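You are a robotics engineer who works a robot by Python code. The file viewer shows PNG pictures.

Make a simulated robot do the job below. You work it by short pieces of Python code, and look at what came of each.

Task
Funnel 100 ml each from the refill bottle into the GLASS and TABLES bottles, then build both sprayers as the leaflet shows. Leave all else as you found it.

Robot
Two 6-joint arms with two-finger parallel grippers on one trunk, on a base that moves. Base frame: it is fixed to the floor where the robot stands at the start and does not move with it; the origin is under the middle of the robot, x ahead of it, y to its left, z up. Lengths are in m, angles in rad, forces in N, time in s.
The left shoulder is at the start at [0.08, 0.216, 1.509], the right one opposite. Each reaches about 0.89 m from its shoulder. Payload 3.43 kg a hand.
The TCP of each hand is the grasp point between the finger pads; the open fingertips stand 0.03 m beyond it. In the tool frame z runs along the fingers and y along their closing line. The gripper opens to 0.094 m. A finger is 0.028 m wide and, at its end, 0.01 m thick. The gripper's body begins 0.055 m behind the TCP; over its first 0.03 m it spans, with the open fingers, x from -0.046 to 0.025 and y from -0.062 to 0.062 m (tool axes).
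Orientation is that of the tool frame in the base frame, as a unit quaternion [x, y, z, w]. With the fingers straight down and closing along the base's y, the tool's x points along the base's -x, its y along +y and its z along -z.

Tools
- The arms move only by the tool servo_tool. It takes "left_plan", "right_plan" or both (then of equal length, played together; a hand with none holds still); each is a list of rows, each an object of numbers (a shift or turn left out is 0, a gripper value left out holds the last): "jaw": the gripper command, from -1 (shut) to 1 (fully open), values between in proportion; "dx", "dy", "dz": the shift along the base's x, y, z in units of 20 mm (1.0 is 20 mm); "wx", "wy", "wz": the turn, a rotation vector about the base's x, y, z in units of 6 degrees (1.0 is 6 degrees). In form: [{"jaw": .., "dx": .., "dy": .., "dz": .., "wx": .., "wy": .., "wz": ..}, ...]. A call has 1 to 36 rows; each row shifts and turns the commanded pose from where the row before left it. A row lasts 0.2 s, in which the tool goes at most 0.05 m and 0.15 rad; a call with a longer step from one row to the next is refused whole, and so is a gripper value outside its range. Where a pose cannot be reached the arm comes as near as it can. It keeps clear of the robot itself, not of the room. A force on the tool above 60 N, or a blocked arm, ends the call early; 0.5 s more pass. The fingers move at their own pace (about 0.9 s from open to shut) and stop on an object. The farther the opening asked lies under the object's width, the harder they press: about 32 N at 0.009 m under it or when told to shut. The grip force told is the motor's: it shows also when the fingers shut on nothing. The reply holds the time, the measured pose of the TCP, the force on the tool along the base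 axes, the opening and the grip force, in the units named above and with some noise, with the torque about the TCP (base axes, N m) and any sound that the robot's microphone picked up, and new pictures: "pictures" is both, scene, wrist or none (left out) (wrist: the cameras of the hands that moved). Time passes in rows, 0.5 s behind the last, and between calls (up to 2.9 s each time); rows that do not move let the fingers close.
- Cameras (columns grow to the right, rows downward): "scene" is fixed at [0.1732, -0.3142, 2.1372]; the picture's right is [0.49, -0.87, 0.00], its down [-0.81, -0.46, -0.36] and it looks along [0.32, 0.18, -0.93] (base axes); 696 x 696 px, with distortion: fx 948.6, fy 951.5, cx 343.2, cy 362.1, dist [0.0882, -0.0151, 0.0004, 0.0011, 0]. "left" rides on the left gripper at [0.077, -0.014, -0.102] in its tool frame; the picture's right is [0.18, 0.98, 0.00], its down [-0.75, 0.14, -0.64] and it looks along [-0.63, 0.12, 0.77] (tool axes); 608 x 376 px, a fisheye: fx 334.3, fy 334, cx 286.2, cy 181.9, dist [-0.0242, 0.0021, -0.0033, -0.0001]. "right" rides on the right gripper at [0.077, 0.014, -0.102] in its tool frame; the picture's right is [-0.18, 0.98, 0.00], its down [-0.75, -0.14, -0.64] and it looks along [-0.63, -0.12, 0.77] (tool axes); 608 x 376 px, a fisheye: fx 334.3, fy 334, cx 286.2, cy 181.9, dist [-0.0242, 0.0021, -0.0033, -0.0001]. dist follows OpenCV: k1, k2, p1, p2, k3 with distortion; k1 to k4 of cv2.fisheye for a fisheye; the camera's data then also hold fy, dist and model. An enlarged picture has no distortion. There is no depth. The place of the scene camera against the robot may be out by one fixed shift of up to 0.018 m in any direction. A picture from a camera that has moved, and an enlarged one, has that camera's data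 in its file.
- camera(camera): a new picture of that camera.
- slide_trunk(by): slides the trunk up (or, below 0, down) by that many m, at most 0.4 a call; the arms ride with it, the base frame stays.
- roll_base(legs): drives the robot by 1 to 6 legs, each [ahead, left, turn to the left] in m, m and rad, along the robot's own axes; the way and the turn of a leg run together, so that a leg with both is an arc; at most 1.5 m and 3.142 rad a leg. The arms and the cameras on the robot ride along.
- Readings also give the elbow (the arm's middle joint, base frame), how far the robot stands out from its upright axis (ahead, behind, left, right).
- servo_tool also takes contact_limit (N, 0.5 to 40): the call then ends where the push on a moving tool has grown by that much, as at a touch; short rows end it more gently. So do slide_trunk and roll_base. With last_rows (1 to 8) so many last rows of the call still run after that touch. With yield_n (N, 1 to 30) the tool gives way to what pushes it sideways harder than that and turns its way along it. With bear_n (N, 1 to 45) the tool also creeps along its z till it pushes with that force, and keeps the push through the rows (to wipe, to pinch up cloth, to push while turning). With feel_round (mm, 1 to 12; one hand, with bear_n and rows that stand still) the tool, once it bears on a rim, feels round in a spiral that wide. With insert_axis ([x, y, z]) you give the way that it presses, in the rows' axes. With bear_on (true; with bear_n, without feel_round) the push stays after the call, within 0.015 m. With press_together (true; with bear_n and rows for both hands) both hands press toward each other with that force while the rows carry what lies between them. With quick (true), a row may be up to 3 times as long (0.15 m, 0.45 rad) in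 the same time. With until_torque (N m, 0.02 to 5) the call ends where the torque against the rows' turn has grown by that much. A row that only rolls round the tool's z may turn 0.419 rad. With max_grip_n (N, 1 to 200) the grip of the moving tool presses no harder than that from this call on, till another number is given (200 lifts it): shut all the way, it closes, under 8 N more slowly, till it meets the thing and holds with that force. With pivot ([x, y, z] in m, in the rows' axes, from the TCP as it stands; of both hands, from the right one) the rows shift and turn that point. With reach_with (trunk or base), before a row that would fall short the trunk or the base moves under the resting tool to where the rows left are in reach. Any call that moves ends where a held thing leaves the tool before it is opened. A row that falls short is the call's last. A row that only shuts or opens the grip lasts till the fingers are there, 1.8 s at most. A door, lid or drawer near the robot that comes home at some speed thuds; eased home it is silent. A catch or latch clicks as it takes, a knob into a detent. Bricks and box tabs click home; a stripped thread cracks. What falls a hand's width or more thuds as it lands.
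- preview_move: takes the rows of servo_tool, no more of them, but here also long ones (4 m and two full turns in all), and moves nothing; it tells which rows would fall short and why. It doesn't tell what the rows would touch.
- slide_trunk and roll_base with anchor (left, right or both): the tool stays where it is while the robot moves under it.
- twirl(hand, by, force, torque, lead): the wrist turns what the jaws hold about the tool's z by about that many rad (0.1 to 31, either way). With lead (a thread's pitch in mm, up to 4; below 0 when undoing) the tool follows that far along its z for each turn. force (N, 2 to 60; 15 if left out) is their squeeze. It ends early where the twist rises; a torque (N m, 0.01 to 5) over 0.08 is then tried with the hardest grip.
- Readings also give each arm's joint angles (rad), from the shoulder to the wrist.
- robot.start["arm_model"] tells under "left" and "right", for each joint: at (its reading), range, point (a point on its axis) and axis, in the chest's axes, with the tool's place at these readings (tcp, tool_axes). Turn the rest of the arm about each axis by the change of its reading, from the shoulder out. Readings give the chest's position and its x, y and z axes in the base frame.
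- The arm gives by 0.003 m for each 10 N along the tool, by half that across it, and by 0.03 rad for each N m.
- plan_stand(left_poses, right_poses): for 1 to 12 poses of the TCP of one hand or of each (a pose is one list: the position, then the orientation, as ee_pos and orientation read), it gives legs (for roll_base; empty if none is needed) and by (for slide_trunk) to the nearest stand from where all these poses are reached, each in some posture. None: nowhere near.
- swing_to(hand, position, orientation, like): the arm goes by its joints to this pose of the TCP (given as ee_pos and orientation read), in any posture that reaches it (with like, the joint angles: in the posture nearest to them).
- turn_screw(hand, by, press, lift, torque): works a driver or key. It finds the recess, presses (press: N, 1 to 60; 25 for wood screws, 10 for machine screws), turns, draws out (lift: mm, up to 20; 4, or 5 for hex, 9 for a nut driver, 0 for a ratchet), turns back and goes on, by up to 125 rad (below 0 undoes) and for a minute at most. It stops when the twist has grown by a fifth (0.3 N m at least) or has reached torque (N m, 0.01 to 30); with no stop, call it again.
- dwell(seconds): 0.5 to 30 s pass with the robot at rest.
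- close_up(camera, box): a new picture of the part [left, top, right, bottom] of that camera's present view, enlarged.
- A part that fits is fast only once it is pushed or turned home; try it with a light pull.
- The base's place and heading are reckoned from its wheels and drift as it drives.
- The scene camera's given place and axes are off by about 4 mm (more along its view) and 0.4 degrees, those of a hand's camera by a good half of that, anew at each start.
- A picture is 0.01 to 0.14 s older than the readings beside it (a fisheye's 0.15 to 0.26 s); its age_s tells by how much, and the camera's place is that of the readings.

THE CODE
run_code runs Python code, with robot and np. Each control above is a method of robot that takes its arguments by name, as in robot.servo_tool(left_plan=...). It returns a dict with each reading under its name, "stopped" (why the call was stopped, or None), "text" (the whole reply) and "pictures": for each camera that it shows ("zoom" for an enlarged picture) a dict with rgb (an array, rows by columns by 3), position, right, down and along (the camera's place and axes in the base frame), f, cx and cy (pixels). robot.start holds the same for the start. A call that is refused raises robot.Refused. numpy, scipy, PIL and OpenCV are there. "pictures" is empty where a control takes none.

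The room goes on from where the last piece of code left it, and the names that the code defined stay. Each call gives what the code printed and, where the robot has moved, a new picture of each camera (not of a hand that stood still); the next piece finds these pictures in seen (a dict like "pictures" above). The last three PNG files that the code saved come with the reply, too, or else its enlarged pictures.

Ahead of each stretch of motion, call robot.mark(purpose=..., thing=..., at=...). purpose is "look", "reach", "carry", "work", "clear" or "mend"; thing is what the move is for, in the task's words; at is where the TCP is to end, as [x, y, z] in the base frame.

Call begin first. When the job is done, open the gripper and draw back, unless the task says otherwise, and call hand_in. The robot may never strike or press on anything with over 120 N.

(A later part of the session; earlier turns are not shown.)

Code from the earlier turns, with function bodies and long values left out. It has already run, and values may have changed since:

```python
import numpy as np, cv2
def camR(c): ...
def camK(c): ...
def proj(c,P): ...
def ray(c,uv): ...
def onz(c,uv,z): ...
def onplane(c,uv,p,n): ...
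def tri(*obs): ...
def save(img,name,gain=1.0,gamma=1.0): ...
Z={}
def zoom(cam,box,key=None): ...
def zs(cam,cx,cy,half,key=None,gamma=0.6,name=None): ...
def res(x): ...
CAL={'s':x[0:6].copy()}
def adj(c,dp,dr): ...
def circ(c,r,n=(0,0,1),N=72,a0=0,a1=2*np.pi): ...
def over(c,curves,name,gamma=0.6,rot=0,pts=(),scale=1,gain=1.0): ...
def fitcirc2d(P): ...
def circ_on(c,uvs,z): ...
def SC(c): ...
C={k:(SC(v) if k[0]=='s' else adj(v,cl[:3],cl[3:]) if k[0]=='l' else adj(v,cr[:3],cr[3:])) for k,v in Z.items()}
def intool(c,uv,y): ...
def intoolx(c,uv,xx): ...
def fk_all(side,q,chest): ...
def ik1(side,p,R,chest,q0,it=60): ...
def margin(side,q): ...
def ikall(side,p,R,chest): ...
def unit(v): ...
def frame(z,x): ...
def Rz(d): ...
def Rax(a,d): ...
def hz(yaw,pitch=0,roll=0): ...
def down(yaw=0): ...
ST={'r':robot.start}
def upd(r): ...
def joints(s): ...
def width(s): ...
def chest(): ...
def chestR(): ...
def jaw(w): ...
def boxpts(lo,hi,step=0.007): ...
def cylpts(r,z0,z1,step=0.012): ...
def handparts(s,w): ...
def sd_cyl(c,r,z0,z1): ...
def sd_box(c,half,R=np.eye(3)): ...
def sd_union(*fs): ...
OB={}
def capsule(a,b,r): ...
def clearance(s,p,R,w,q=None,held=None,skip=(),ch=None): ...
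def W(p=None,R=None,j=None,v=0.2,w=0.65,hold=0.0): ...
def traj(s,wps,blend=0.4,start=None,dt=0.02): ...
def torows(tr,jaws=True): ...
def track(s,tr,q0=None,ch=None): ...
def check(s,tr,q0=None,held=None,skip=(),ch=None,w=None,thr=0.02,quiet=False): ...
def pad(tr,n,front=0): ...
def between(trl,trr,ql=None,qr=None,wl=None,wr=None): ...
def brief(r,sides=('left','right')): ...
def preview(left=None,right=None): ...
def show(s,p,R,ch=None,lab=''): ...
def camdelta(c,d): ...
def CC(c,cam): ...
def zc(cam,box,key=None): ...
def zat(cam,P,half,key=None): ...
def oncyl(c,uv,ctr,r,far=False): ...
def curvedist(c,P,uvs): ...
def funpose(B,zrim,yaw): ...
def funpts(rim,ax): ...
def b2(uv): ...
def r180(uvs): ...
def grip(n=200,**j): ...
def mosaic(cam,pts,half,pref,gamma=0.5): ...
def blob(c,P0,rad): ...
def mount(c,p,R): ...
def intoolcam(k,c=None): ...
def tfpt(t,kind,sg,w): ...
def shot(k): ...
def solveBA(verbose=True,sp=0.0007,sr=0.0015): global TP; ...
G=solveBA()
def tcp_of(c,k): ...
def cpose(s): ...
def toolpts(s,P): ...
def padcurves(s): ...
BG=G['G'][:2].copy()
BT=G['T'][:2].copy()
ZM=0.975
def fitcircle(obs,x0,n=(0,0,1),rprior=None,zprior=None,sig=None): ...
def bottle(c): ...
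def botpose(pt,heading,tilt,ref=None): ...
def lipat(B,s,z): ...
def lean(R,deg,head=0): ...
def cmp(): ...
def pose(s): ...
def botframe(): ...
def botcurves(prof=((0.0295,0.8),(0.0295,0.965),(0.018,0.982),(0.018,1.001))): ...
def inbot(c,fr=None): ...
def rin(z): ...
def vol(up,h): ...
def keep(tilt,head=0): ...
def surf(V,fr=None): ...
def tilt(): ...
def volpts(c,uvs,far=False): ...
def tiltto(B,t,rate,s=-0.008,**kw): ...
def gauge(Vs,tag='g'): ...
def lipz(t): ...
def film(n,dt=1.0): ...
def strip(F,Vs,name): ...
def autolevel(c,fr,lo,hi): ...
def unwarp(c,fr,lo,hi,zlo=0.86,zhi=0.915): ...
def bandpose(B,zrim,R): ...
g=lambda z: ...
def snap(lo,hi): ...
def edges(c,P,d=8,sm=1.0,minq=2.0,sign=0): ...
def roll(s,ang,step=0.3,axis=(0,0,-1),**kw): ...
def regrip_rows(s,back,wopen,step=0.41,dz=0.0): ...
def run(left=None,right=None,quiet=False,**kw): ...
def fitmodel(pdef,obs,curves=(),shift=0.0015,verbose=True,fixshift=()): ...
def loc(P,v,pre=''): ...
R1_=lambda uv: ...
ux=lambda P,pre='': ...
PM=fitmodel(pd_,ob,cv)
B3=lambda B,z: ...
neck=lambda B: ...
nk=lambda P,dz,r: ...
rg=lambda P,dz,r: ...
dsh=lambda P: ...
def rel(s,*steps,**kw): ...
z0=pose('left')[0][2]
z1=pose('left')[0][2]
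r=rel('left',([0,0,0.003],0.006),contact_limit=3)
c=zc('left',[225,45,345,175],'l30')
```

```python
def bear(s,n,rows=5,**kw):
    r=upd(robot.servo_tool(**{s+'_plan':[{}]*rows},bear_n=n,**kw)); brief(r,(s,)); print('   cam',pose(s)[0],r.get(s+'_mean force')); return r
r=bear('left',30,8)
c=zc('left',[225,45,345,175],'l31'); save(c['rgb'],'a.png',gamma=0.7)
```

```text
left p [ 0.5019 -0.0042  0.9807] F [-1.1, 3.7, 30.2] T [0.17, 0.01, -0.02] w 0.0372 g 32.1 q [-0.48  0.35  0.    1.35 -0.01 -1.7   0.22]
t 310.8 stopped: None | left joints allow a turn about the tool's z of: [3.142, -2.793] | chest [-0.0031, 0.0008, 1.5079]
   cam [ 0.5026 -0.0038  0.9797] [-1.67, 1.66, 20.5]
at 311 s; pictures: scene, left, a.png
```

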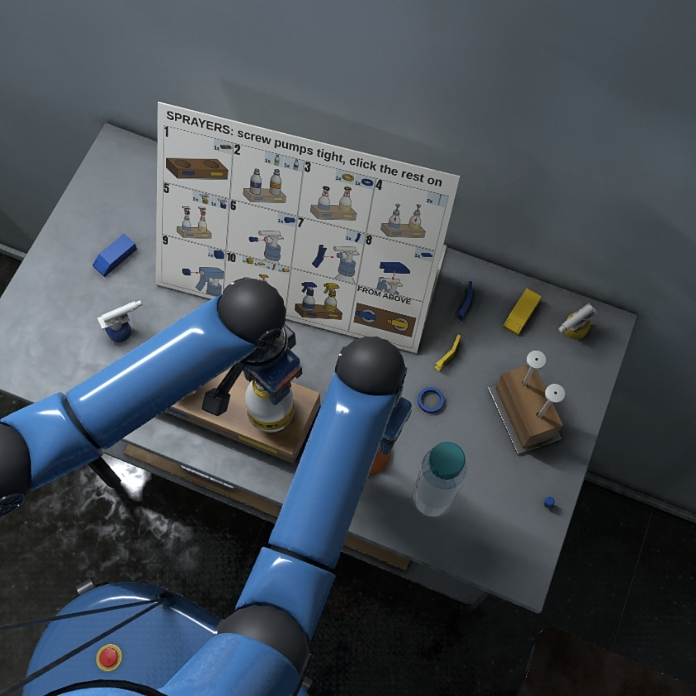

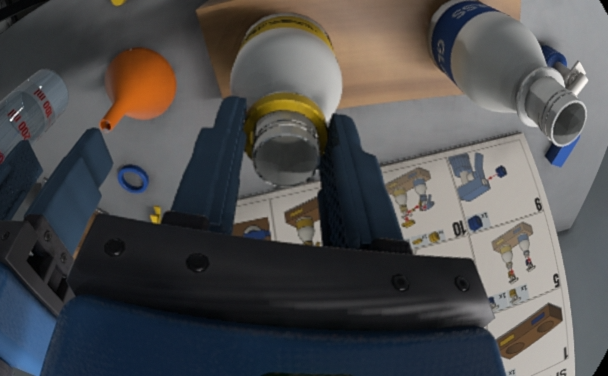

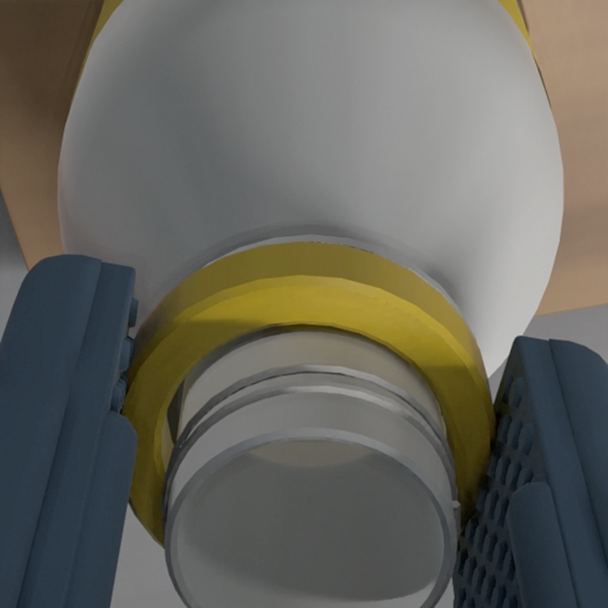

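```python
pl,Rl=pose('left')
Pwl=np.array([0.385,0.275,0.95]); Rwl=down(-35)
trL=traj('left',[W(pl+[0,0,0.008],j=jaw(0.06),v=0.03,hold=0.3),W(pl+[0,0,0.06],v=0.12),W([0.44,0.17,1.04],lean(down(-25),10)),W([0.40,0.26,1.0],lean(Rwl,5)),W(Pwl,Rwl)])
check('left',trL,thr=0.03)
robot.mark(purpose='clear',thing='yellow ring',at=[float(v) for v in Pwl])
r=run(left=trL); S_before=zc('scene',[60,90,660,690],'s32'); c=zat('scene',[*BT,0.96],25,'s32r'); save(c['rgb'],'a.png',gamma=0.7)
for s in('left','right'):
    p,R=pose(s); best={}
    for dx in np.linspace(0,0.14,8):
        o,_=clearance(s,p+[dx,0,0],R,width(s),joints(s),ch=chest()+[dx,0,0])
        for k,v in o.items(): best[k]=min(best.get(k,9),v)
    print(s,[(k,round(v*1000)) for k,v in best.items() if v<0.04])
```

```text
left rows 16 ikerr 0.0000@10 margin 0.12 max dq 0.16 q_end [ 0.19 -0.12  0.    1.84 -0.   -1.72 -0.8 ]
   near: [('fing', 'tables', np.float64(-12.7), 0)]
left p [0.3845 0.2761 0.937 ] F [-0.5, 0.1, 0.5] T [-0.01, -0.01, -0.02] w 0.0601 g 0.1 q [ 0.19 -0.13  0.    1.8  -0.   -1.69 -0.81]
t 314.5 stopped: None | left joints allow a turn about the tool's z of: [2.094, -3.665] | chest [0.0016, 0.0002, 1.508]
   left err mm [  0.8   1.4 -15.8] deg [ 0.1   0.37 -0.29]
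left []
right [(('fing', 'refill'), 38), (('body', 'refill'), 30)]
at 314 s; pictures: scene, left, a.png
```

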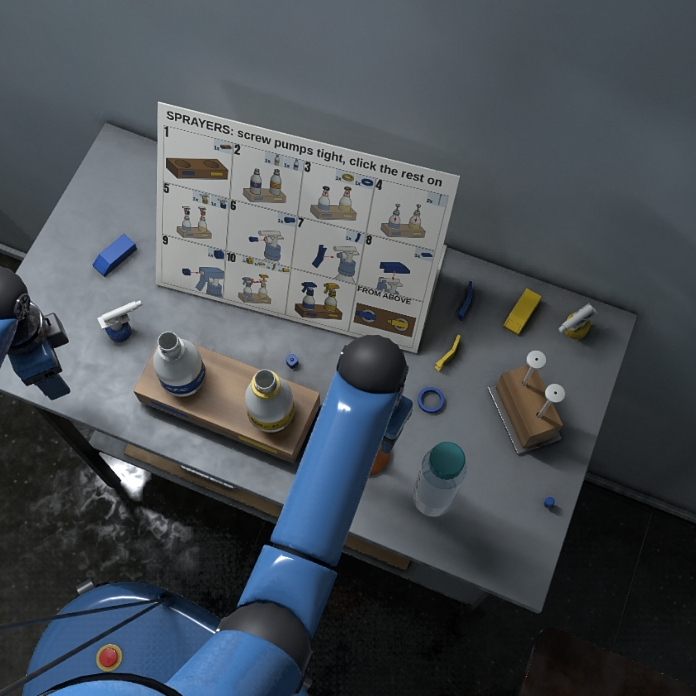

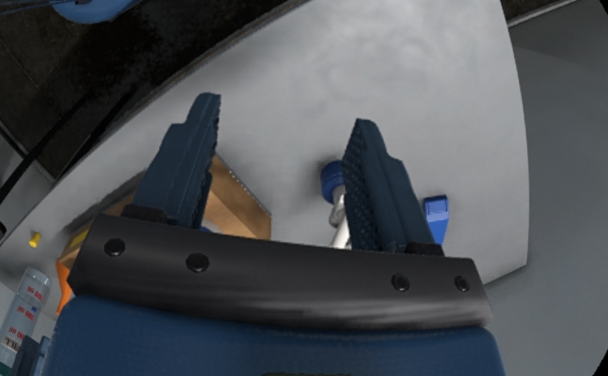

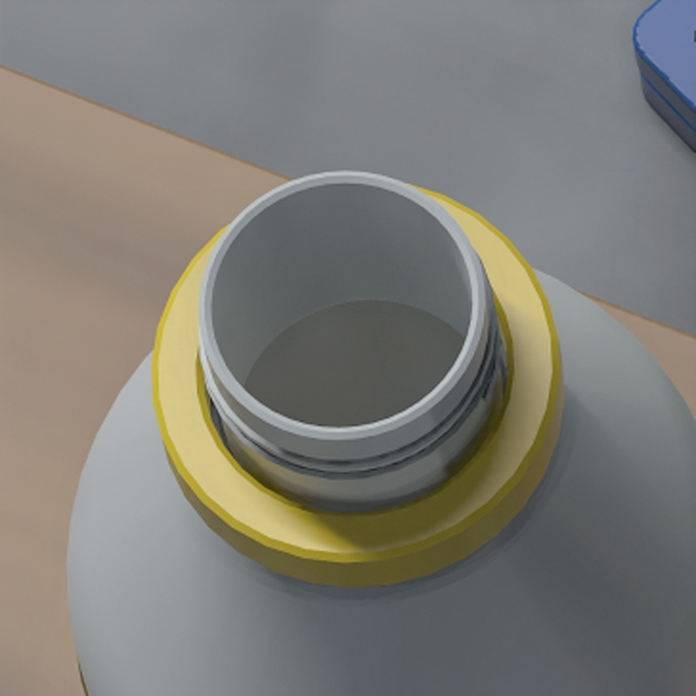

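```python
robot.mark(purpose='reach',thing='blue ring',at=[0.645,-0.15,0.96])
r=upd(robot.roll_base(legs=[[0.13,0.0,0.0]])); print(r['text']); r=upd(robot.dwell(seconds=0.5))
print({k:v for k,v in robot.camera(camera='scene')['pictures']['scene'].items() if k!='rgb'})
```

```text
time: 316.1
left_ee_pos: [0.5168, 0.2739, 0.9365]
left_orientation: [0.303, 0.953, -0.002, -0.005]
left_force: [0.4, 0.8, 0.0]
left_wrist_torque: [0.0, 0.05, -0.01]
left_width: 0.0601
left_gripper_force: 0.1
left_joint angles: [0.194, -0.12, 0.0, 1.803, 0.0, -1.691, -0.81]
left_elbow: [0.2032, 0.2149, 1.1424]
right_ee_pos: [0.6493, -0.1519, 0.9576]
right_orientation: [0.002, 1.0, -0.001, -0.001]
right_force: [0.1, 0.0, 0.0]
right_wrist_torque: [0.0, 0.01, 0.02]
right_width: 0.0546
right_gripper_force: 0.1
right_joint angles: [-0.15, 0.236, 0.0, 1.454, -0.002, -1.689, 0.154]
right_elbow: [0.3285, -0.1983, 1.1666]
trunk travel left (down, up): [-0.84, 0.0]
robot x, y, heading: [0.1328, -0.0011, 0.001]
stands out: [0.564, 0.366, 0.329, 0.304]
chest position: [0.1355, -0.0002, 1.5088]
chest axes: [[1.0, 0.0003, -0.0035], [-0.0003, 1.0, 0.0], [0.0035, 0.0, 1.0]]
{'position': array([ 0.1732, -0.3142,  2.1372]), 'right': array([ 0.4883, -0.8727,  0.    ]), 'down': array([-0.8131, -0.455 , -0.3631]), 'along': array([ 0.3169,  0.1773, -0.9317]), 'f': 948.6, 'cx': 343.2, 'cy': 362.1, 'fy': 951.5, 'dist': array([ 0.0882, -0.0151,  0.0004,  0.0011,  0.    ]), 'model': 'radial', 'age_s': 0.063}
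at 317 s; pictures: scene, right, left
```

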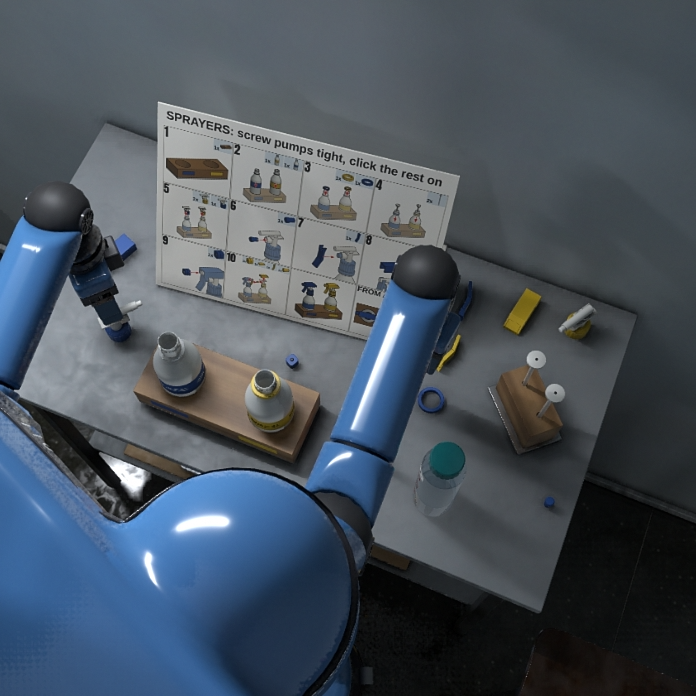

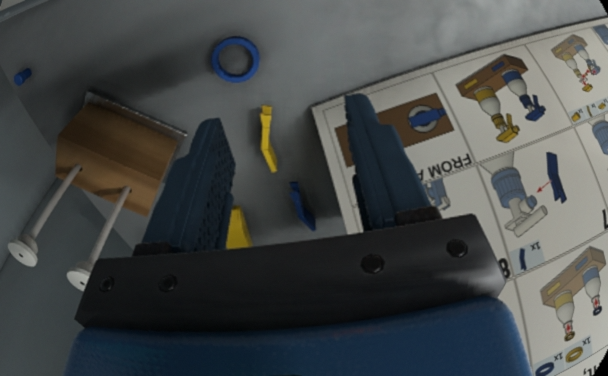

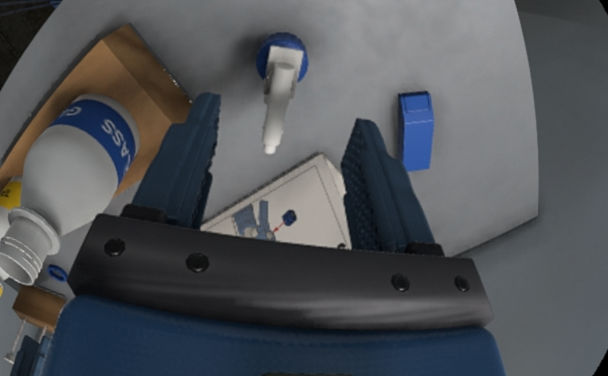

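```python
zc('right',[235,95,335,240],'r33_t'); save(C['r33_t']['rgb'],'a.png',gamma=0.55)
zc('right',[0,160,140,300],'r33_u'); save(C['r33_u']['rgb'],'b.png',gamma=0.55)
zc('left',[370,80,470,180],'l33_s'); zc('left',[225,25,345,165],'l33_p')
c=zc('right',[200,25,270,95],'r33_r'); BR=np.array([0.641,-0.1912])
over(c,[circ([*BR,0.8068],0.0194),circ([*BR,0.8003],0.0194),circ([*BR,0.8068],0.0142)],'o1.png',gamma=0.5)
```

```text
at 317 s; pictures: a.png, b.png, o1.png
```

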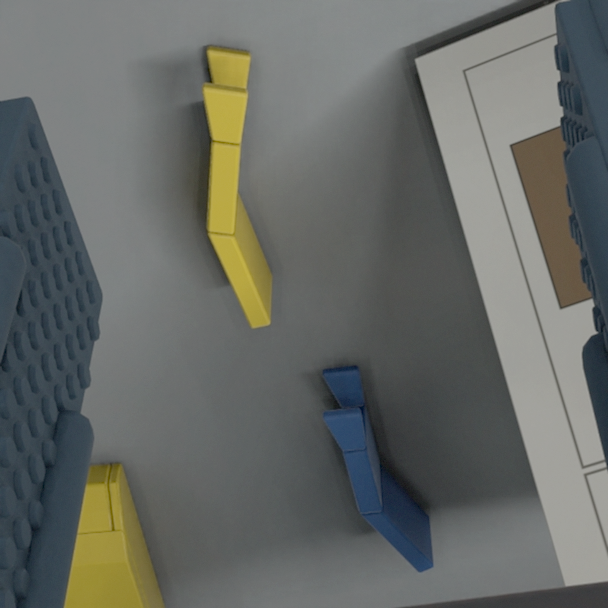

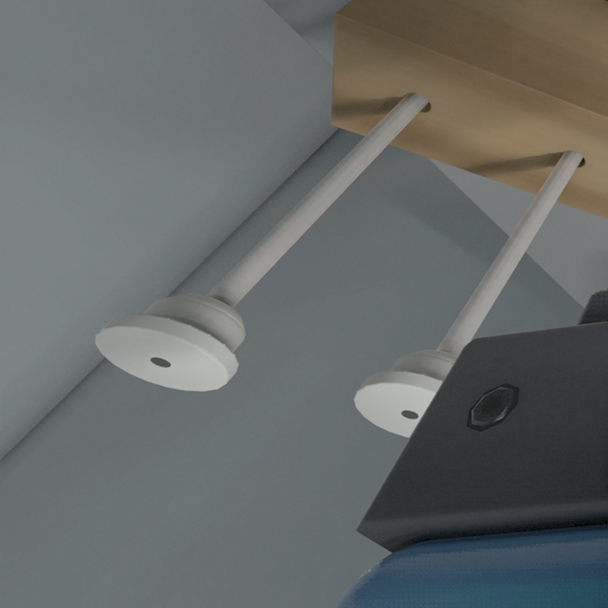

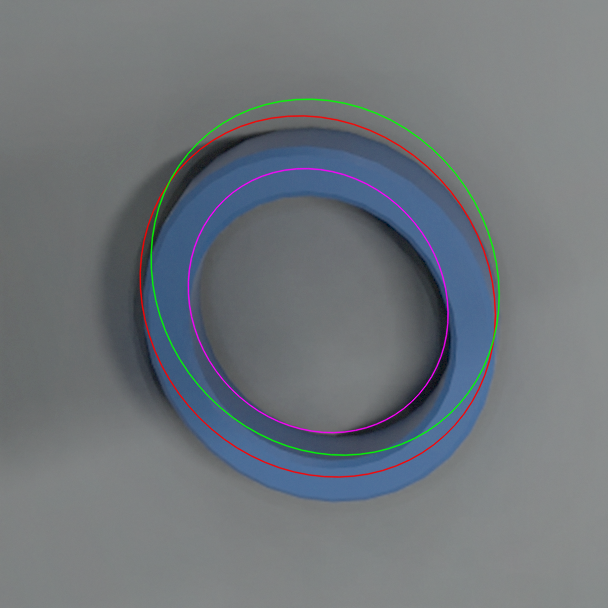

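```python
tdef=dict(x=(0.693,.02),y=(-0.186,.02),z=(0.8003,.0002),a=(0,60),bx=(0.785,.02),by=(-0.175,.02),bz=(0.8003,.0002),ba=(20,60),W=(.016,.01),e=(.0045,.003),t=(.0028,.002),l1=(.013,.01),l2=(.035,.02),tu=(.012,.02),tw=(.06,.02),ang=(28,15),et=(.002,.001))
# trigger plane: first axis from the ears down the trigger, second axis toward the nozzle side
def tp_(P,pre,w,u,h): return loc(P,[w,u,h],pre)
def tipc(P,s): a=np.radians(P['ang']); return P['tw']-s*P['t']*np.sin(a),P['tu']+s*P['t']*np.cos(a)
def tobs(key,pre,pts):
    fs=[lambda P:tp_(P,pre,0,P['e'],P['W']),lambda P:tp_(P,pre,0,-P['e'],P['W']),lambda P:tp_(P,pre,P['l1'],P['t'],P['W']),lambda P:tp_(P,pre,P['l1'],-P['t'],P['W']),
        lambda P:tp_(P,pre,P['l2']-0.0007,P['t'],P['W']),lambda P:tp_(P,pre,P['l2']+0.0007,-P['t'],P['W']),lambda P:tp_(P,pre,*tipc(P,1),P['W']),lambda P:tp_(P,pre,*tipc(P,-1),P['W']),
        lambda P:tp_(P,pre,0,P['e'],0.0005),lambda P:tp_(P,pre,0,-P['e'],0.0005)]
    return [(key,f,uv) for f,uv in zip(fs,pts) if uv is not None]
ob=tobs('s_trig','',[(228,550),(251,574),(263,520),(277,533),(325,462),(340,476),(361,375),(377,379),(222,574),(247,597)])
ob+=tobs('r33_t','',[(247,89),(204,84),(240,144),(212,141),(234,233),(207,232),(270,324),(252,327),(250,51),(207,46)])
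ob+=tobs('s_trig','b',[(361,252),(392,266),(386,215),(404,222),(423,145),(442,152),(427,55),(445,56),(355,280),(385,294)])
ob+=tobs('r33_t','b',[(360,408),(323,412),(367,450),(343,451),(382,512),(360,514),(433,567),(419,572),(358,366),(323,370)])
ob+=[('r33_t',lambda P:G['leaf_br'],(416,58)),('r33_u',lambda P:G['tube2'],(161,362)),('r33_u',lambda P:G['tube1'],(410,414))]
cv=[('r33_r',lambda P:circ([*BR,0.8068],0.0194),[(146,310),(175,410),(250,480),(340,501),(430,473),(486,405),(495,340)])]
TG=fitmodel(tdef,ob,cv,shift=0.004)
cvs=[('l33_p',lambda P:circ(loc(PM,[0,0,PM['hc']]),PM['rc']),[])]
over(C['l33_p'],[circ(loc(PM,[0,0,PM['hc']]),PM['rc']),loc(PM,[[PM['pu0'],PM['pw'],PM['pz']],[PM['pu0'],-PM['pw'],PM['pz']],[PM['pu1'],-PM['pw'],PM['pz']],[PM['pu1'],PM['pw'],PM['pz']],[PM['pu0'],PM['pw'],PM['pz']]]),loc(PM,[[PM['b0'],0,PM['bz']],[PM['b2'],0,PM['bz']]])],'o1.png')
save(C['l33_s']['rgb'],'a.png',gamma=0.6)
```

```text
{'x': (0.6889, 0.0002), 'y': (-0.1763, 0.0002), 'z': (0.8003, 0.0002), 'a': (-15.0395, 0.4315), 'bx': (0.7789, 0.0002), 'by': (-0.1691, 0.0002), 'bz': (0.8003, 0.0002), 'ba': (2.2762, 0.4382), 'W': (0.0172, 0.0004), 'e': (0.0044, 0.0001), 't': (0.0025, 0.0001), 'l1': (0.0126, 0.0003), 'l2': (0.035, 0.0003), 'tu': (0.0099, 0.0004), 'tw': (0.0597, 0.0003), 'ang': (24.918, 4.8111), 'et': (0.002, 0.001)}
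shifts [[-3.2, 0.6, 0.6]]
[('s_trig', (228, 550), [-2.5, -0.2]), ('s_trig', (251, 574), [0.6, -1.2]), ('s_trig', (263, 520), [2.4, 0.9]), ('s_trig', (277, 533), [3.1, 0.8]), ('s_trig', (325, 462), [-1.5, 1.2]), ('s_trig', (340, 476), [1.9, -3.8]), ('s_trig', (361, 375), [-1.4, -0.8]), ('s_trig', (377, 379), [1.4, 1.2]), ('s_trig', (222, 574), [-2.7, -0.0]), ('s_trig', (247, 597), [-1.8, -0.2]), ('r33_t', (247, 89), [0.4, -0.4]), ('r33_t', (204, 84), [-0.5, 1.9]), ('r33_t', (240, 144), [-4.3, -0.8]), ('r33_t', (212, 141), [-0.3, 0.7]), ('r33_t', (234, 233), [-1.7, -2.5]), ('r33_t', (207, 232), [2.3, 2.5]), ('r33_t', (270, 324), [1.1, -2.5]), ('r33_t', (252, 327), [-0.9, 0.6]), ('r33_t', (250, 51), [0.3, -1.2]), ('r33_t', (207, 46), [1.4, 1.2]), ('s_trig', (361, 252), [-1.2, 0.0]), ('s_trig', (392, 266), [-0.7, 0.4]), ('s_trig', (386, 215), [1.3, -0.3]), ('s_trig', (404, 222), [0.9, 0.7]), ('s_trig', (423, 145), [-0.8, 0.8]), ('s_trig', (442, 152), [0.1, -2.7]), ('s_trig', (427, 55), [-0.1, -1.0]), ('s_trig', (445, 56), [1.0, -1.4]), ('s_trig', (355, 280), [-2.7, -1.1]), ('s_trig', (385, 294), [-1.5, -0.9]), ('r33_t', (360, 408), [-1.0, 1.0]), ('r33_t', (323, 412), [0.4, 3.3]), ('r33_t', (367, 450), [-4.9, -2.3]), ('r33_t', (343, 451), [-0.5, 0.1]), ('r33_t', (382, 512), [-2.4, -4.3]), ('r33_t', (360, 514), [1.9, 0.5]), ('r33_t', (433, 567), [0.4, -2.8]), ('r33_t', (419, 572), [-0.8, -0.1]), ('r33_t', (358, 366), [-0.8, -1.7]), ('r33_t', (323, 370), [-0.0, 0.5]), ('r33_t', (416, 58), [-0.7, 1.6]), ('r33_u', (161, 362), [-0.4, 0.8]), ('r33_u', (410, 414), [-0.2, 1.7]), ('r33_r', 'curve', [-0.2, 1.9, 1.8, -0.6, -0.9, 0.7, -2.1])]
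at 317 s; pictures: o1.png, a.png
```

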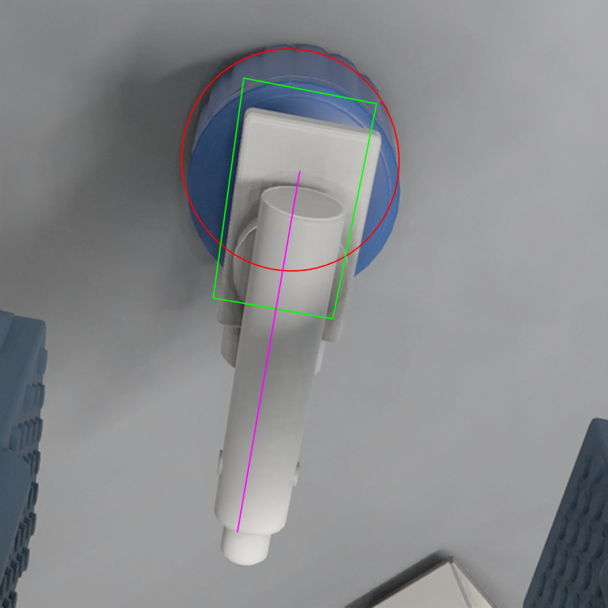

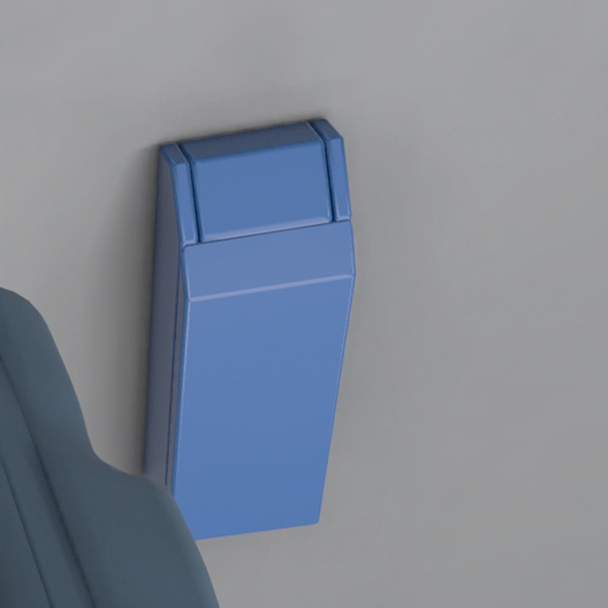

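```python
ODO=np.array([0.0033,-0.0007,-0.0003])
def CCn(c,cam):
    if cam[0]=='s': return SC(c)
    c=camdelta(c,CAL[cam[0]]); c['position']=c['position']-ODO; return c
CC=CCn
def cpose(s):
    p,R=tcp_of(robot.camera(camera=s)['pictures'][s],s); return p-ODO,R
def chest(): return np.array(ST['r']['chest position'],float)-ODO
for k in ['r33_t','r33_u','r33_r','l33_s','l33_p']: C[k]=CC(Z[k],k)
tgt=np.r_[BR,0.8318]
tr=traj('right',[W(tgt+[0,0,0.06],down(0),jaw(0.055),v=0.15),W(tgt+[0,0,0.012],v=0.1),W(tgt,v=0.04)],blend=0.3); check('right',tr,thr=0.03)
robot.mark(purpose='reach',thing='blue ring',at=[float(v) for v in tgt])
r=run(right=tr); r=grip(n=200,right=-1.0); r=upd(robot.dwell(seconds=0.5)); brief(r,('right',))
c=zc('right',[225,55,345,175],'r34'); p,R=pose('right'); over(c,[circ(p+R@[0,0,0.0255],0.0193),circ(p+R@[0,0,0.0255],0.0142)]+padcurves('right'),'o1.png',gamma=0.5)
```

```text
right rows 9 ikerr 0.0000@9 margin 0.32 max dq 0.09 q_end [-0.05  0.31  0.    0.92  0.   -1.24  0.05]
   near: [('fing', 'table', np.float64(1.8), 9), ('body', 'holder', np.float64(20.9), 9)]
right p [ 0.6446 -0.1933  0.8326] F [-0.5, -0.4, -0.2] T [0.01, 0.01, -0.02] w 0.0546 g 0.0 q [-0.05  0.31  0.    0.93 -0.   -1.24  0.05]
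t 318.6 stopped: None | right joints allow a turn about the tool's z of: [2.967, -2.967] | chest [0.1302, -0.0002, 1.5085]
   right err mm [ 0.2 -0.1  2. ] deg [-0.09  0.02  0.23]
right p [ 0.645  -0.1934  0.8327] F [-0.3, -1.4, -0.7] T [-0.01, 0.01, -0.01] w 0.0371 g 32.0 q [-0.05  0.32  0.    0.93 -0.   -1.24  0.05]
t 319.9 stopped: None | right joints allow a turn about the tool's z of: [2.967, -2.967] | chest [0.1302, -0.0003, 1.5085]
right p [ 0.645  -0.1935  0.8327] F [-1.0, -0.1, -0.1] T [0.03, 0.0, -0.02] w 0.0371 g 31.7 q [-0.05  0.32  0.    0.93 -0.   -1.24  0.05]
t 320.4 stopped: None |  | chest [0.1301, -0.0003, 1.5085]
at 320 s; pictures: scene, right, o1.png
```

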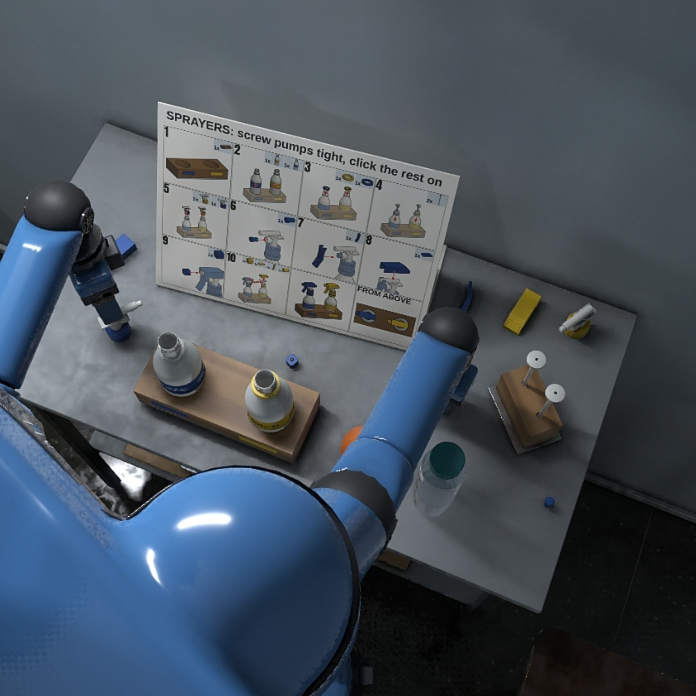

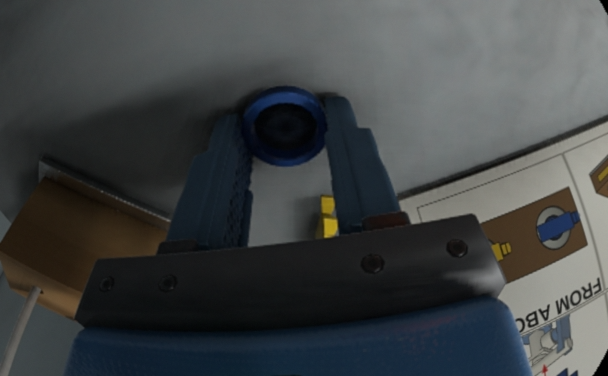

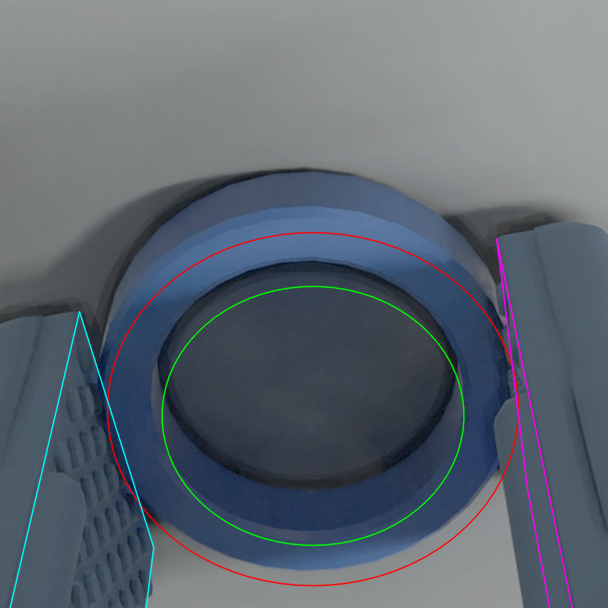

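```python
pr,Rr=pose('right'); Rg=down(25); tg=np.r_[BG,1.0135]-Rg@[0.0018,0,0]
tr=traj('right',[W(pr+[-0.01,0,0.09]),W([0.58,-0.09,1.03],down(10)),W(tg+[0,-0.02,0.025],Rg),W(tg,v=0.06)])
check('right',tr,held=cylpts(0.0195,0.025,0.034,0.005),w=0.038,thr=0.025); between([(*pose('left'),jaw(0.06))],tr,wr=0.038)
robot.mark(purpose='carry',thing='blue ring',at=[float(v) for v in np.r_[BG,0.984]])
r=run(right=tr); r=upd(robot.dwell(seconds=0.5))
p,R=pose('right'); ringc=[circ(p+R@[0.0018,0,0.0265],0.0193),circ(p+R@[0.0018,0,0.033],0.0193)]
c=zc('right',[235,55,335,170],'r35'); over(c,ringc+neck(BG),'o1.png')
c=zat('left',[*BG,0.975],45,'l35'); over(c,ringc+neck(BG),'o2.png')
c=zat('scene',[*BG,0.975],25,'s35'); over(c,ringc+neck(BG),'o3.png')
```

```text
right rows 17 ikerr 0.0000@17 margin 0.06 max dq 0.17 q_end [-0.9   0.27  0.    1.57  0.   -1.84  0.47]
   near: [('held', 'table', np.float64(-0.1), 0), ('fing', 'table', np.float64(3.9), 0), ('held', 'glass', np.float64(5.7), 17), ('fing', 'glass', np.float64(9.8), 17), ('body', 'holder', np.float64(22.4), 0)]
   between arms (np.float64(0.0068), 17, 'body', 'body')
right p [0.4894 0.1371 1.0113] F [0.0, 0.1, 0.5] T [0.0, -0.01, 0.01] w 0.0371 g 31.9 q [-0.9   0.28  0.    1.56  0.   -1.84  0.47]
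t 324.1 stopped: None | right joints allow a turn about the tool's z of: [0.873, -3.316] | chest [0.13, 0.0001, 1.5085]
   right err mm [-0.3  1.2 -1.7] deg [ 0.    0.26 -0.16]
at 325 s; pictures: scene, right, o1.png, o2.png, o3.png
```

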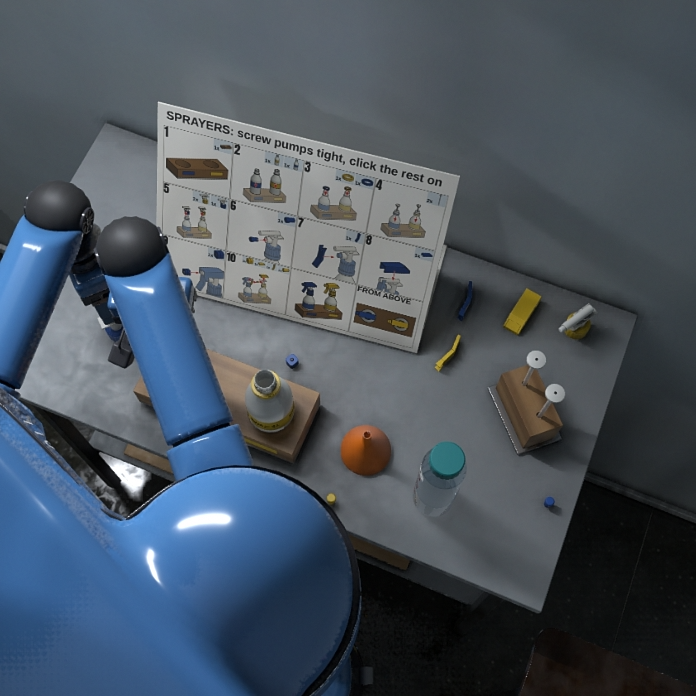

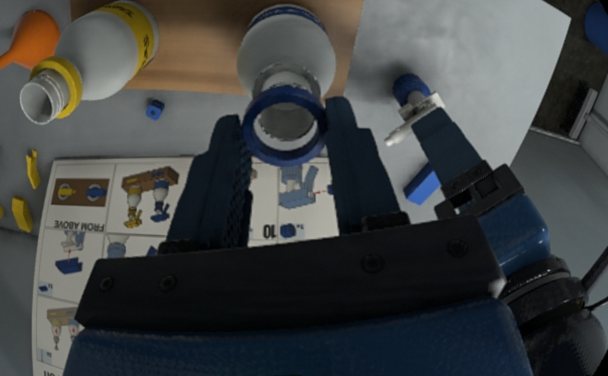

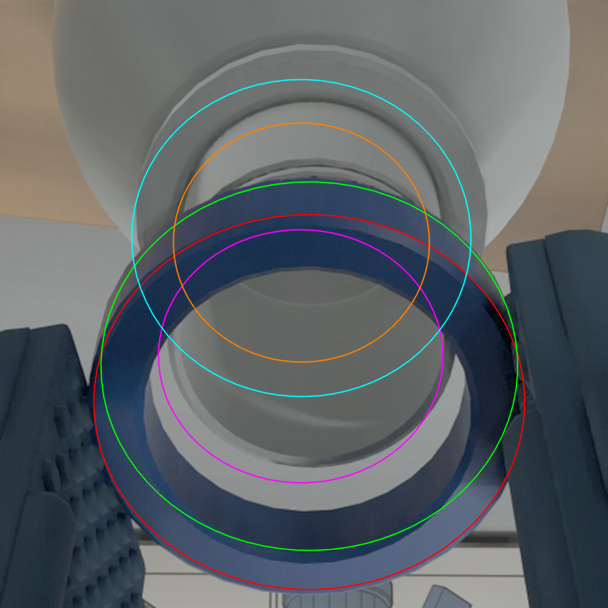

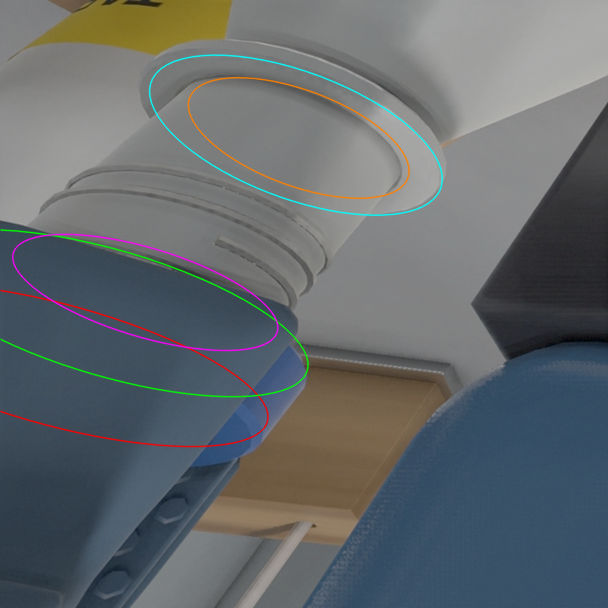

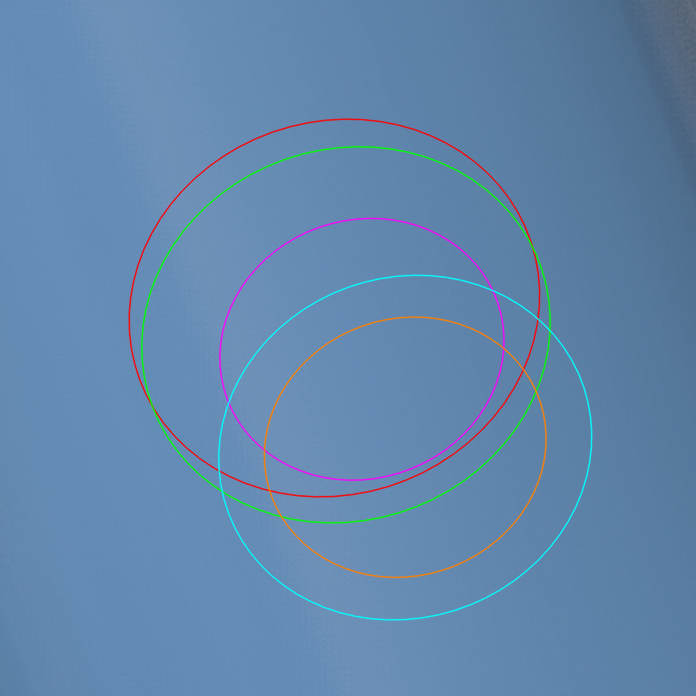

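```python
tc=lambda k:camdelta(intoolcam(k),CAL[k[0]])
print('rail',onplane(tc('l5_s1'),(72,149),[0.0247,0,0],[1,0,0]),onplane(tc('l5_s2'),(1075-608,206),[0.0247,0,0],[1,0,0]),onplane(tc('l5_s1'),(300,510),[0.0247,0,0],[1,0,0]))
_B=np.vstack([boxpts([-.026,-.052,-.076],[.026,.052,-.055],.008),boxpts([-.027,-.053,-.112],[.027,.053,-.076],.012),boxpts([-.047,-.018,-.1],[-.025,.018,-.056],.008),cylpts(.036,-.24,-.112)])
_F=np.vstack([boxpts([-.014,0,.003],[.014,.0105,.03],.004),boxpts([-.014,0,-.045],[.014,.0165,.003],.006),boxpts([-.015,0,-.07],[.015,.018,-.045],.008)])
between([(*pose('left'),jaw(0.06))],[(p+[0,0,-dz],R,0) for dz in(0,0.01,0.02,0.033)],wr=0.038)
pd_=dict(nx=(BG[0],.003),ny=(BG[1],.003),nz=(ZM,.002),rx=(0.0018,.002),rz=(.0265,.002),ro=(.0192,.0001),ri=(.0143,.0002),h=(.0068,.0003))
cv=[('r35',lambda P:nk(P,0,0.0135),[(170,345),(185,400),(245,452),(310,466),(385,446),(435,400),(453,350)]),
('r35',lambda P:nk(P,-0.0247,0.0136),[(190,180),(235,124),(310,101),(390,124),(432,180)]),
('r35',lambda P:nk(P,-0.0247,0.018),[(143,180),(195,95),(310,55),(420,95),(470,155)]),
('r35',lambda P:rg(P,P['h'],P['ro']),[(110,290),(170,219),(240,186),(310,177),(390,190),(460,235),(500,285)]),
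('r35',lambda P:rg(P,0.0005,P['ro']),[(140,512),(210,570),(305,593),(400,573),(470,520)]),
('r35',lambda P:rg(P,0.0005,P['ri']),[(170,330),(230,282),(305,267),(385,284),(445,330)]),
('r35',lambda P:rg(P,P['h']-0.0005,P['ri']),[(150,410),(190,470),(250,503),(308,511),(380,495),(440,450),(465,400)])]
RG=fitmodel(pd_,[],cv,fixshift=('r35',))
rc=p+R@[RG['rx'],0,RG['rz']+RG['h']]; d=np.array([RG['nx'],RG['ny'],RG['nz']])-rc; print('neck - ring bottom',np.round(d*1000,2),np.round(R.T@d*1000,2))
```

```text
rail [ 0.0247 -0.0463 -0.0571] [ 0.0247  0.0459 -0.0567] [ 0.0247 -0.0273 -0.0765]
   between arms (np.float64(0.0269), 3, 'body', 'body')
{'nx': (0.4811, 0.0002), 'ny': (0.1373, 0.0001), 'nz': (0.9756, 0.0004), 'rx': (0.0031, 0.0003), 'rz': (0.0241, 0.0006), 'ro': (0.0193, 0.0001), 'ri': (0.0144, 0.0001), 'h': (0.007, 0.0003)}
shifts []
[('r35', 'curve', [-3.4, 0.3, 1.0, 1.0, -0.4, -0.8, -1.4]), ('r35', 'curve', [-1.2, -0.8, -0.7, 1.7, 0.1]), ('r35', 'curve', [0.3, 2.2, 0.9, -1.4, 1.3]), ('r35', 'curve', [-1.2, -0.8, 0.3, 0.6, -1.6, 0.0, -1.4]), ('r35', 'curve', [8.2, 0.8, -2.7, -0.9, 4.6]), ('r35', 'curve', [1.0, 0.4, 1.7, 0.9, -1.5]), ('r35', 'curve', [-3.4, -1.7, 0.3, 1.4, 1.3, -1.3, -3.2])]
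neck - ring bottom [-1.05  0.18 -5.04] [0.85 0.59 5.04]
at 325 s; pictures: none, as the robot has not moved
```

```python
z0=pose('right')[0][2]
robot.mark(purpose='work',thing='blue ring onto the GLASS neck',at=[float(v) for v in np.r_[BG,0.983]])
r=rel('right',([-0.0011,0.0002,-0.0015],0.015),([0,0,-0.034],0.02),contact_limit=6); print('sank',z0-pose('right')[0][2])
c=zc('right',[225,45,345,175],'r36'); save(c['rgb'],'a.png',gamma=0.6)
c=zat('left',[*BG,0.965],45,'l36'); save(c['rgb'],'b.png',gamma=0.6)
```

```text
right p [0.4898 0.1367 0.9834] F [-0.9, -0.2, 1.4] T [-0.02, -0.02, -0.01] w 0.0371 g 32.0 q [-0.9   0.26  0.    1.48  0.   -1.75  0.47]
t 327.1 stopped: stopped in row 10 (right hand): the force on the tool changed by as much as was asked; the commanded pose now lies on the row's line, as far along as the tool got | right joints allow a turn about the tool's z of: [1.745, -3.316] / stopped in row 10 (right hand): the force on the tool changed by as much as was asked; the commanded pose now lies on the row's line, as far along as the tool got | chest [0.1305, -0.0, 1.5085]
   right err mm [ 2.1 -1.   8.5] deg [-0.12  0.02 -0.09]
sank 0.026965192310870578
at 327 s; pictures: scene, right, a.png, b.png
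```

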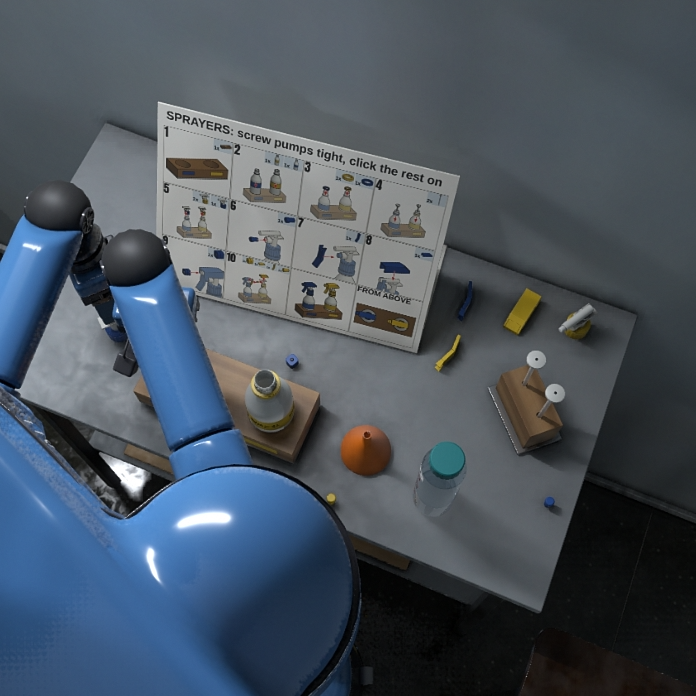

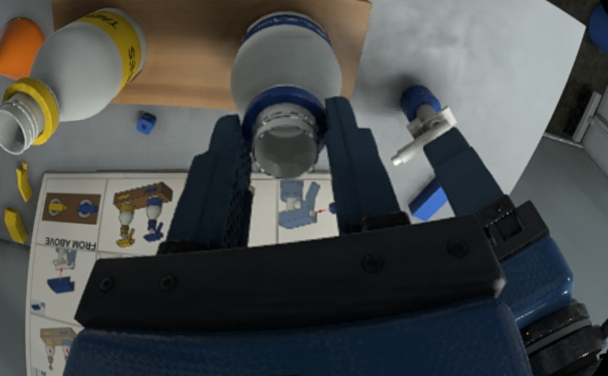

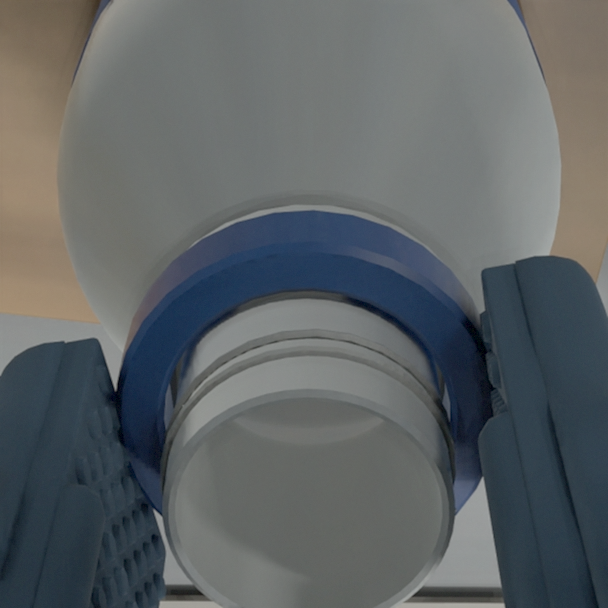

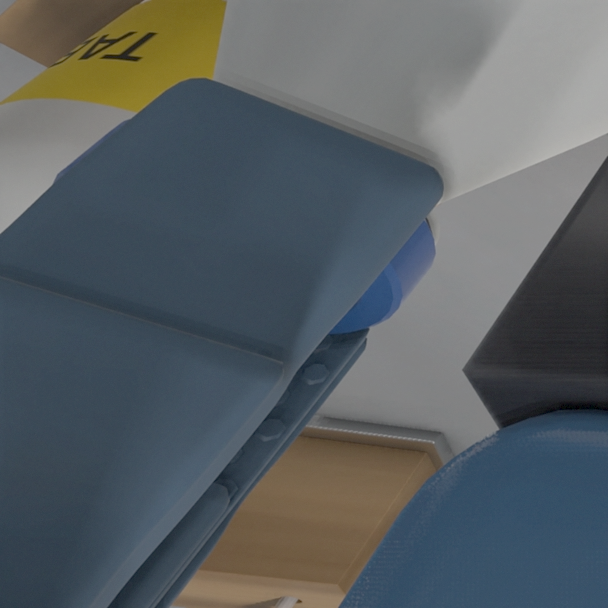

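```python
c=zat('scene',[0.689,-0.32,0.95],45,'s37'); save(c['rgb'],'a.png',gamma=0.8)
T1=lambda P,dz,r:circ([P['x1'],P['y1'],P['z']+dz],r,N=120); T2=lambda P,dz,r:circ([P['x2'],P['y2'],P['z']+dz],r,N=120)
ob=[('sB',lambda P:[P['x1'],P['y1'],P['z']],(368.5,38)),('sB',lambda P:[P['x2'],P['y2'],P['z']],(418.5,128)),('lB',lambda P:[P['x1'],P['y1'],P['z']],(309,478.5)),('lB',lambda P:[P['x2'],P['y2'],P['z']],(176,411.5)),
('r33_u',lambda P:[P['x2'],P['y2'],P['z']],(161,362)),('r33_u',lambda P:[P['x1'],P['y1'],P['z']],(410,414)),('l20_c',lambda P:[P['x1'],P['y1'],P['z']],(435,345))]
cv=[('r33_u',lambda P:T2(P,0,P['r']),[(96,340),(115,365),(160,384),(205,391),(228,378),(205,350),(150,330),(115,327)]),
('r33_u',lambda P:T2(P,-P['t'],P['r']),[(135,315),(175,321),(215,338),(238,362)]),
('r33_u',lambda P:T2(P,-P['h'],P['rp']),[(160,299),(190,297),(225,312),(244,335)]),
('l20_c',lambda P:T1(P,0,P['r']),[(374,358),(400,377),(450,370),(490,340),(494,324),(470,307),(420,316),(385,338)]),
('l20_c',lambda P:T1(P,-P['t'],P['r']),[(367,347),(385,321),(420,304),(460,298)]),
('l20_c',lambda P:T1(P,-P['h'],P['rp']),[(366,320),(380,298),(410,285),(440,287)])]
TB=fitmodel(dict(x1=(.704,.003),y1=(-.3,.003),x2=(.673,.003),y2=(-.341,.003),z=(.9645,.003),r=(.013,.002),t=(.003,.002),h=(.01,.004),rp=(.01,.002)),ob,cv)
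```

```text
{'x1': (0.7042, 0.0008), 'y1': (-0.3003, 0.0005), 'x2': (0.6731, 0.0007), 'y2': (-0.3411, 0.0006), 'z': (0.964, 0.0011), 'r': (0.0128, 0.0001), 't': (0.0032, 0.0002), 'h': (0.0111, 0.0003), 'rp': (0.009, 0.0002)}
shifts [[-0.5, -0.1, -0.5], [-0.0, -0.5, -0.4], [-0.1, 0.7, 0.8]]
[('sB', (368.5, 38), [0.5, -0.2]), ('sB', (418.5, 128), [-0.3, -0.1]), ('lB', (309, 478.5), [-0.1, -0.1]), ('lB', (176, 411.5), [0.1, -0.2]), ('r33_u', (161, 362), [1.7, -1.6]), ('r33_u', (410, 414), [0.3, -0.7]), ('l20_c', (435, 345), [-1.2, -1.2]), ('r33_u', 'curve', [-2.9, -0.9, -1.2, -0.0, -0.5, 0.6, -0.3, -0.1]), ('r33_u', 'curve', [-0.4, -0.0, 0.2, -0.1]), ('r33_u', 'curve', [0.5, 1.1, -0.9, -0.0]), ('l20_c', 'curve', [0.8, 0.3, 1.7, 0.1, -0.1, 1.8, 0.9, 0.5]), ('l20_c', 'curve', [0.2, 0.3, -0.4, 0.3]), ('l20_c', 'curve', [-0.4, 0.1, 0.1, -0.4])]
at 327 s; pictures: a.png
```

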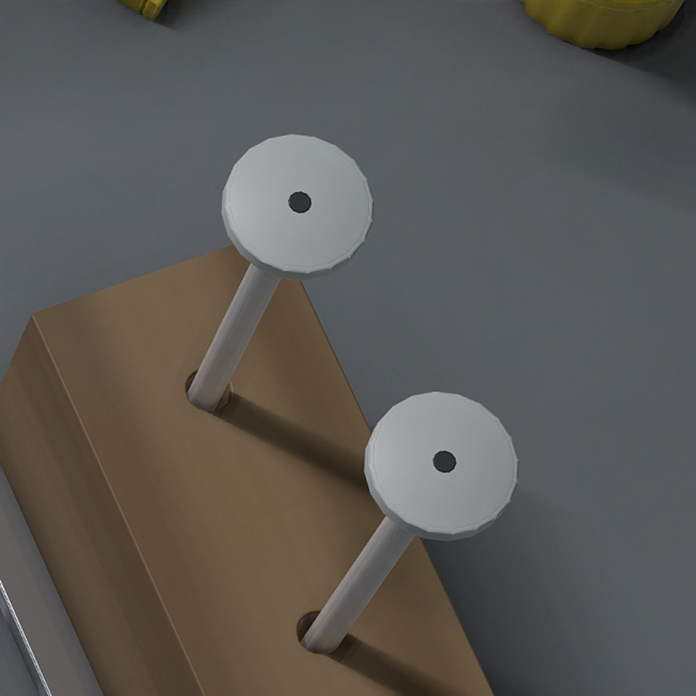

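```python
def tube(c): return sd_union(sd_cyl(c,0.013,0.952,0.965),sd_cyl(c,0.003,0.8,0.96))
TU1=np.array([TB['x1'],TB['y1']]); TU2=np.array([TB['x2'],TB['y2']])
OB['holder']=sd_box([0.6865,-0.3215,0.835],[0.026,0.056,0.036],Rz(-36.9)); OB['tube1']=tube(TU1); OB['tube2']=tube(TU2)
Rt=hz(10,70); DZ=0.0245
Pt=np.r_[TU2,0.964]-Rt[:,2]*DZ
pr,Rr=pose('right')
tr=traj('right',[W(j=jaw(0.055),hold=0.4),W(pr+[0,0,0.06],v=0.15),W([0.56,-0.12,1.07],hz(15,78),jaw(0.045)),W(Pt-Rt[:,2]*0.06,Rt),W(Pt-Rt[:,2]*0.025,v=0.08)])
check('right',tr,thr=0.03)
robot.mark(purpose='reach',thing='dip tube',at=[float(v) for v in Pt])
r=run(right=tr); r=upd(robot.dwell(seconds=0.5))
c=zat('right',[*TU2,0.96],50,'r38'); over(c,[circ([*TU2,0.964],0.0128),circ([*TU2,0.9608],0.0128)]+padcurves('right'),'o1.png')
c=zat('scene',[*BG,0.96],25,'s38'); save(c['rgb'],'a.png',gamma=0.7)
```

```text
right rows 22 ikerr 0.0000@11 margin 0.06 max dq 0.11 q_end [ 0.36  0.15  0.    1.69  0.17 -1.53 -0.51]
   near: [('fing', 'glass', np.float64(-13.8), 0), ('fing', 'tube2', np.float64(19.8), 22), ('fing', 'tube1', np.float64(28.7), 22)]
right p [ 0.6573 -0.3447  1.0097] F [0.3, 0.0, -1.0] T [0.03, 0.03, -0.02] w 0.0454 g 0.1 q [ 0.36  0.14  0.    1.7   0.18 -1.53 -0.52]
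t 332.4 stopped: None | right joints allow a turn about the tool's z of: [3.491, -2.443] | chest [0.13, -0.0004, 1.5085]
   right err mm [-1.7 -1.1  0.3] deg [-0.07 -0.23  0.23]
at 333 s; pictures: scene, right, o1.png, a.png
```

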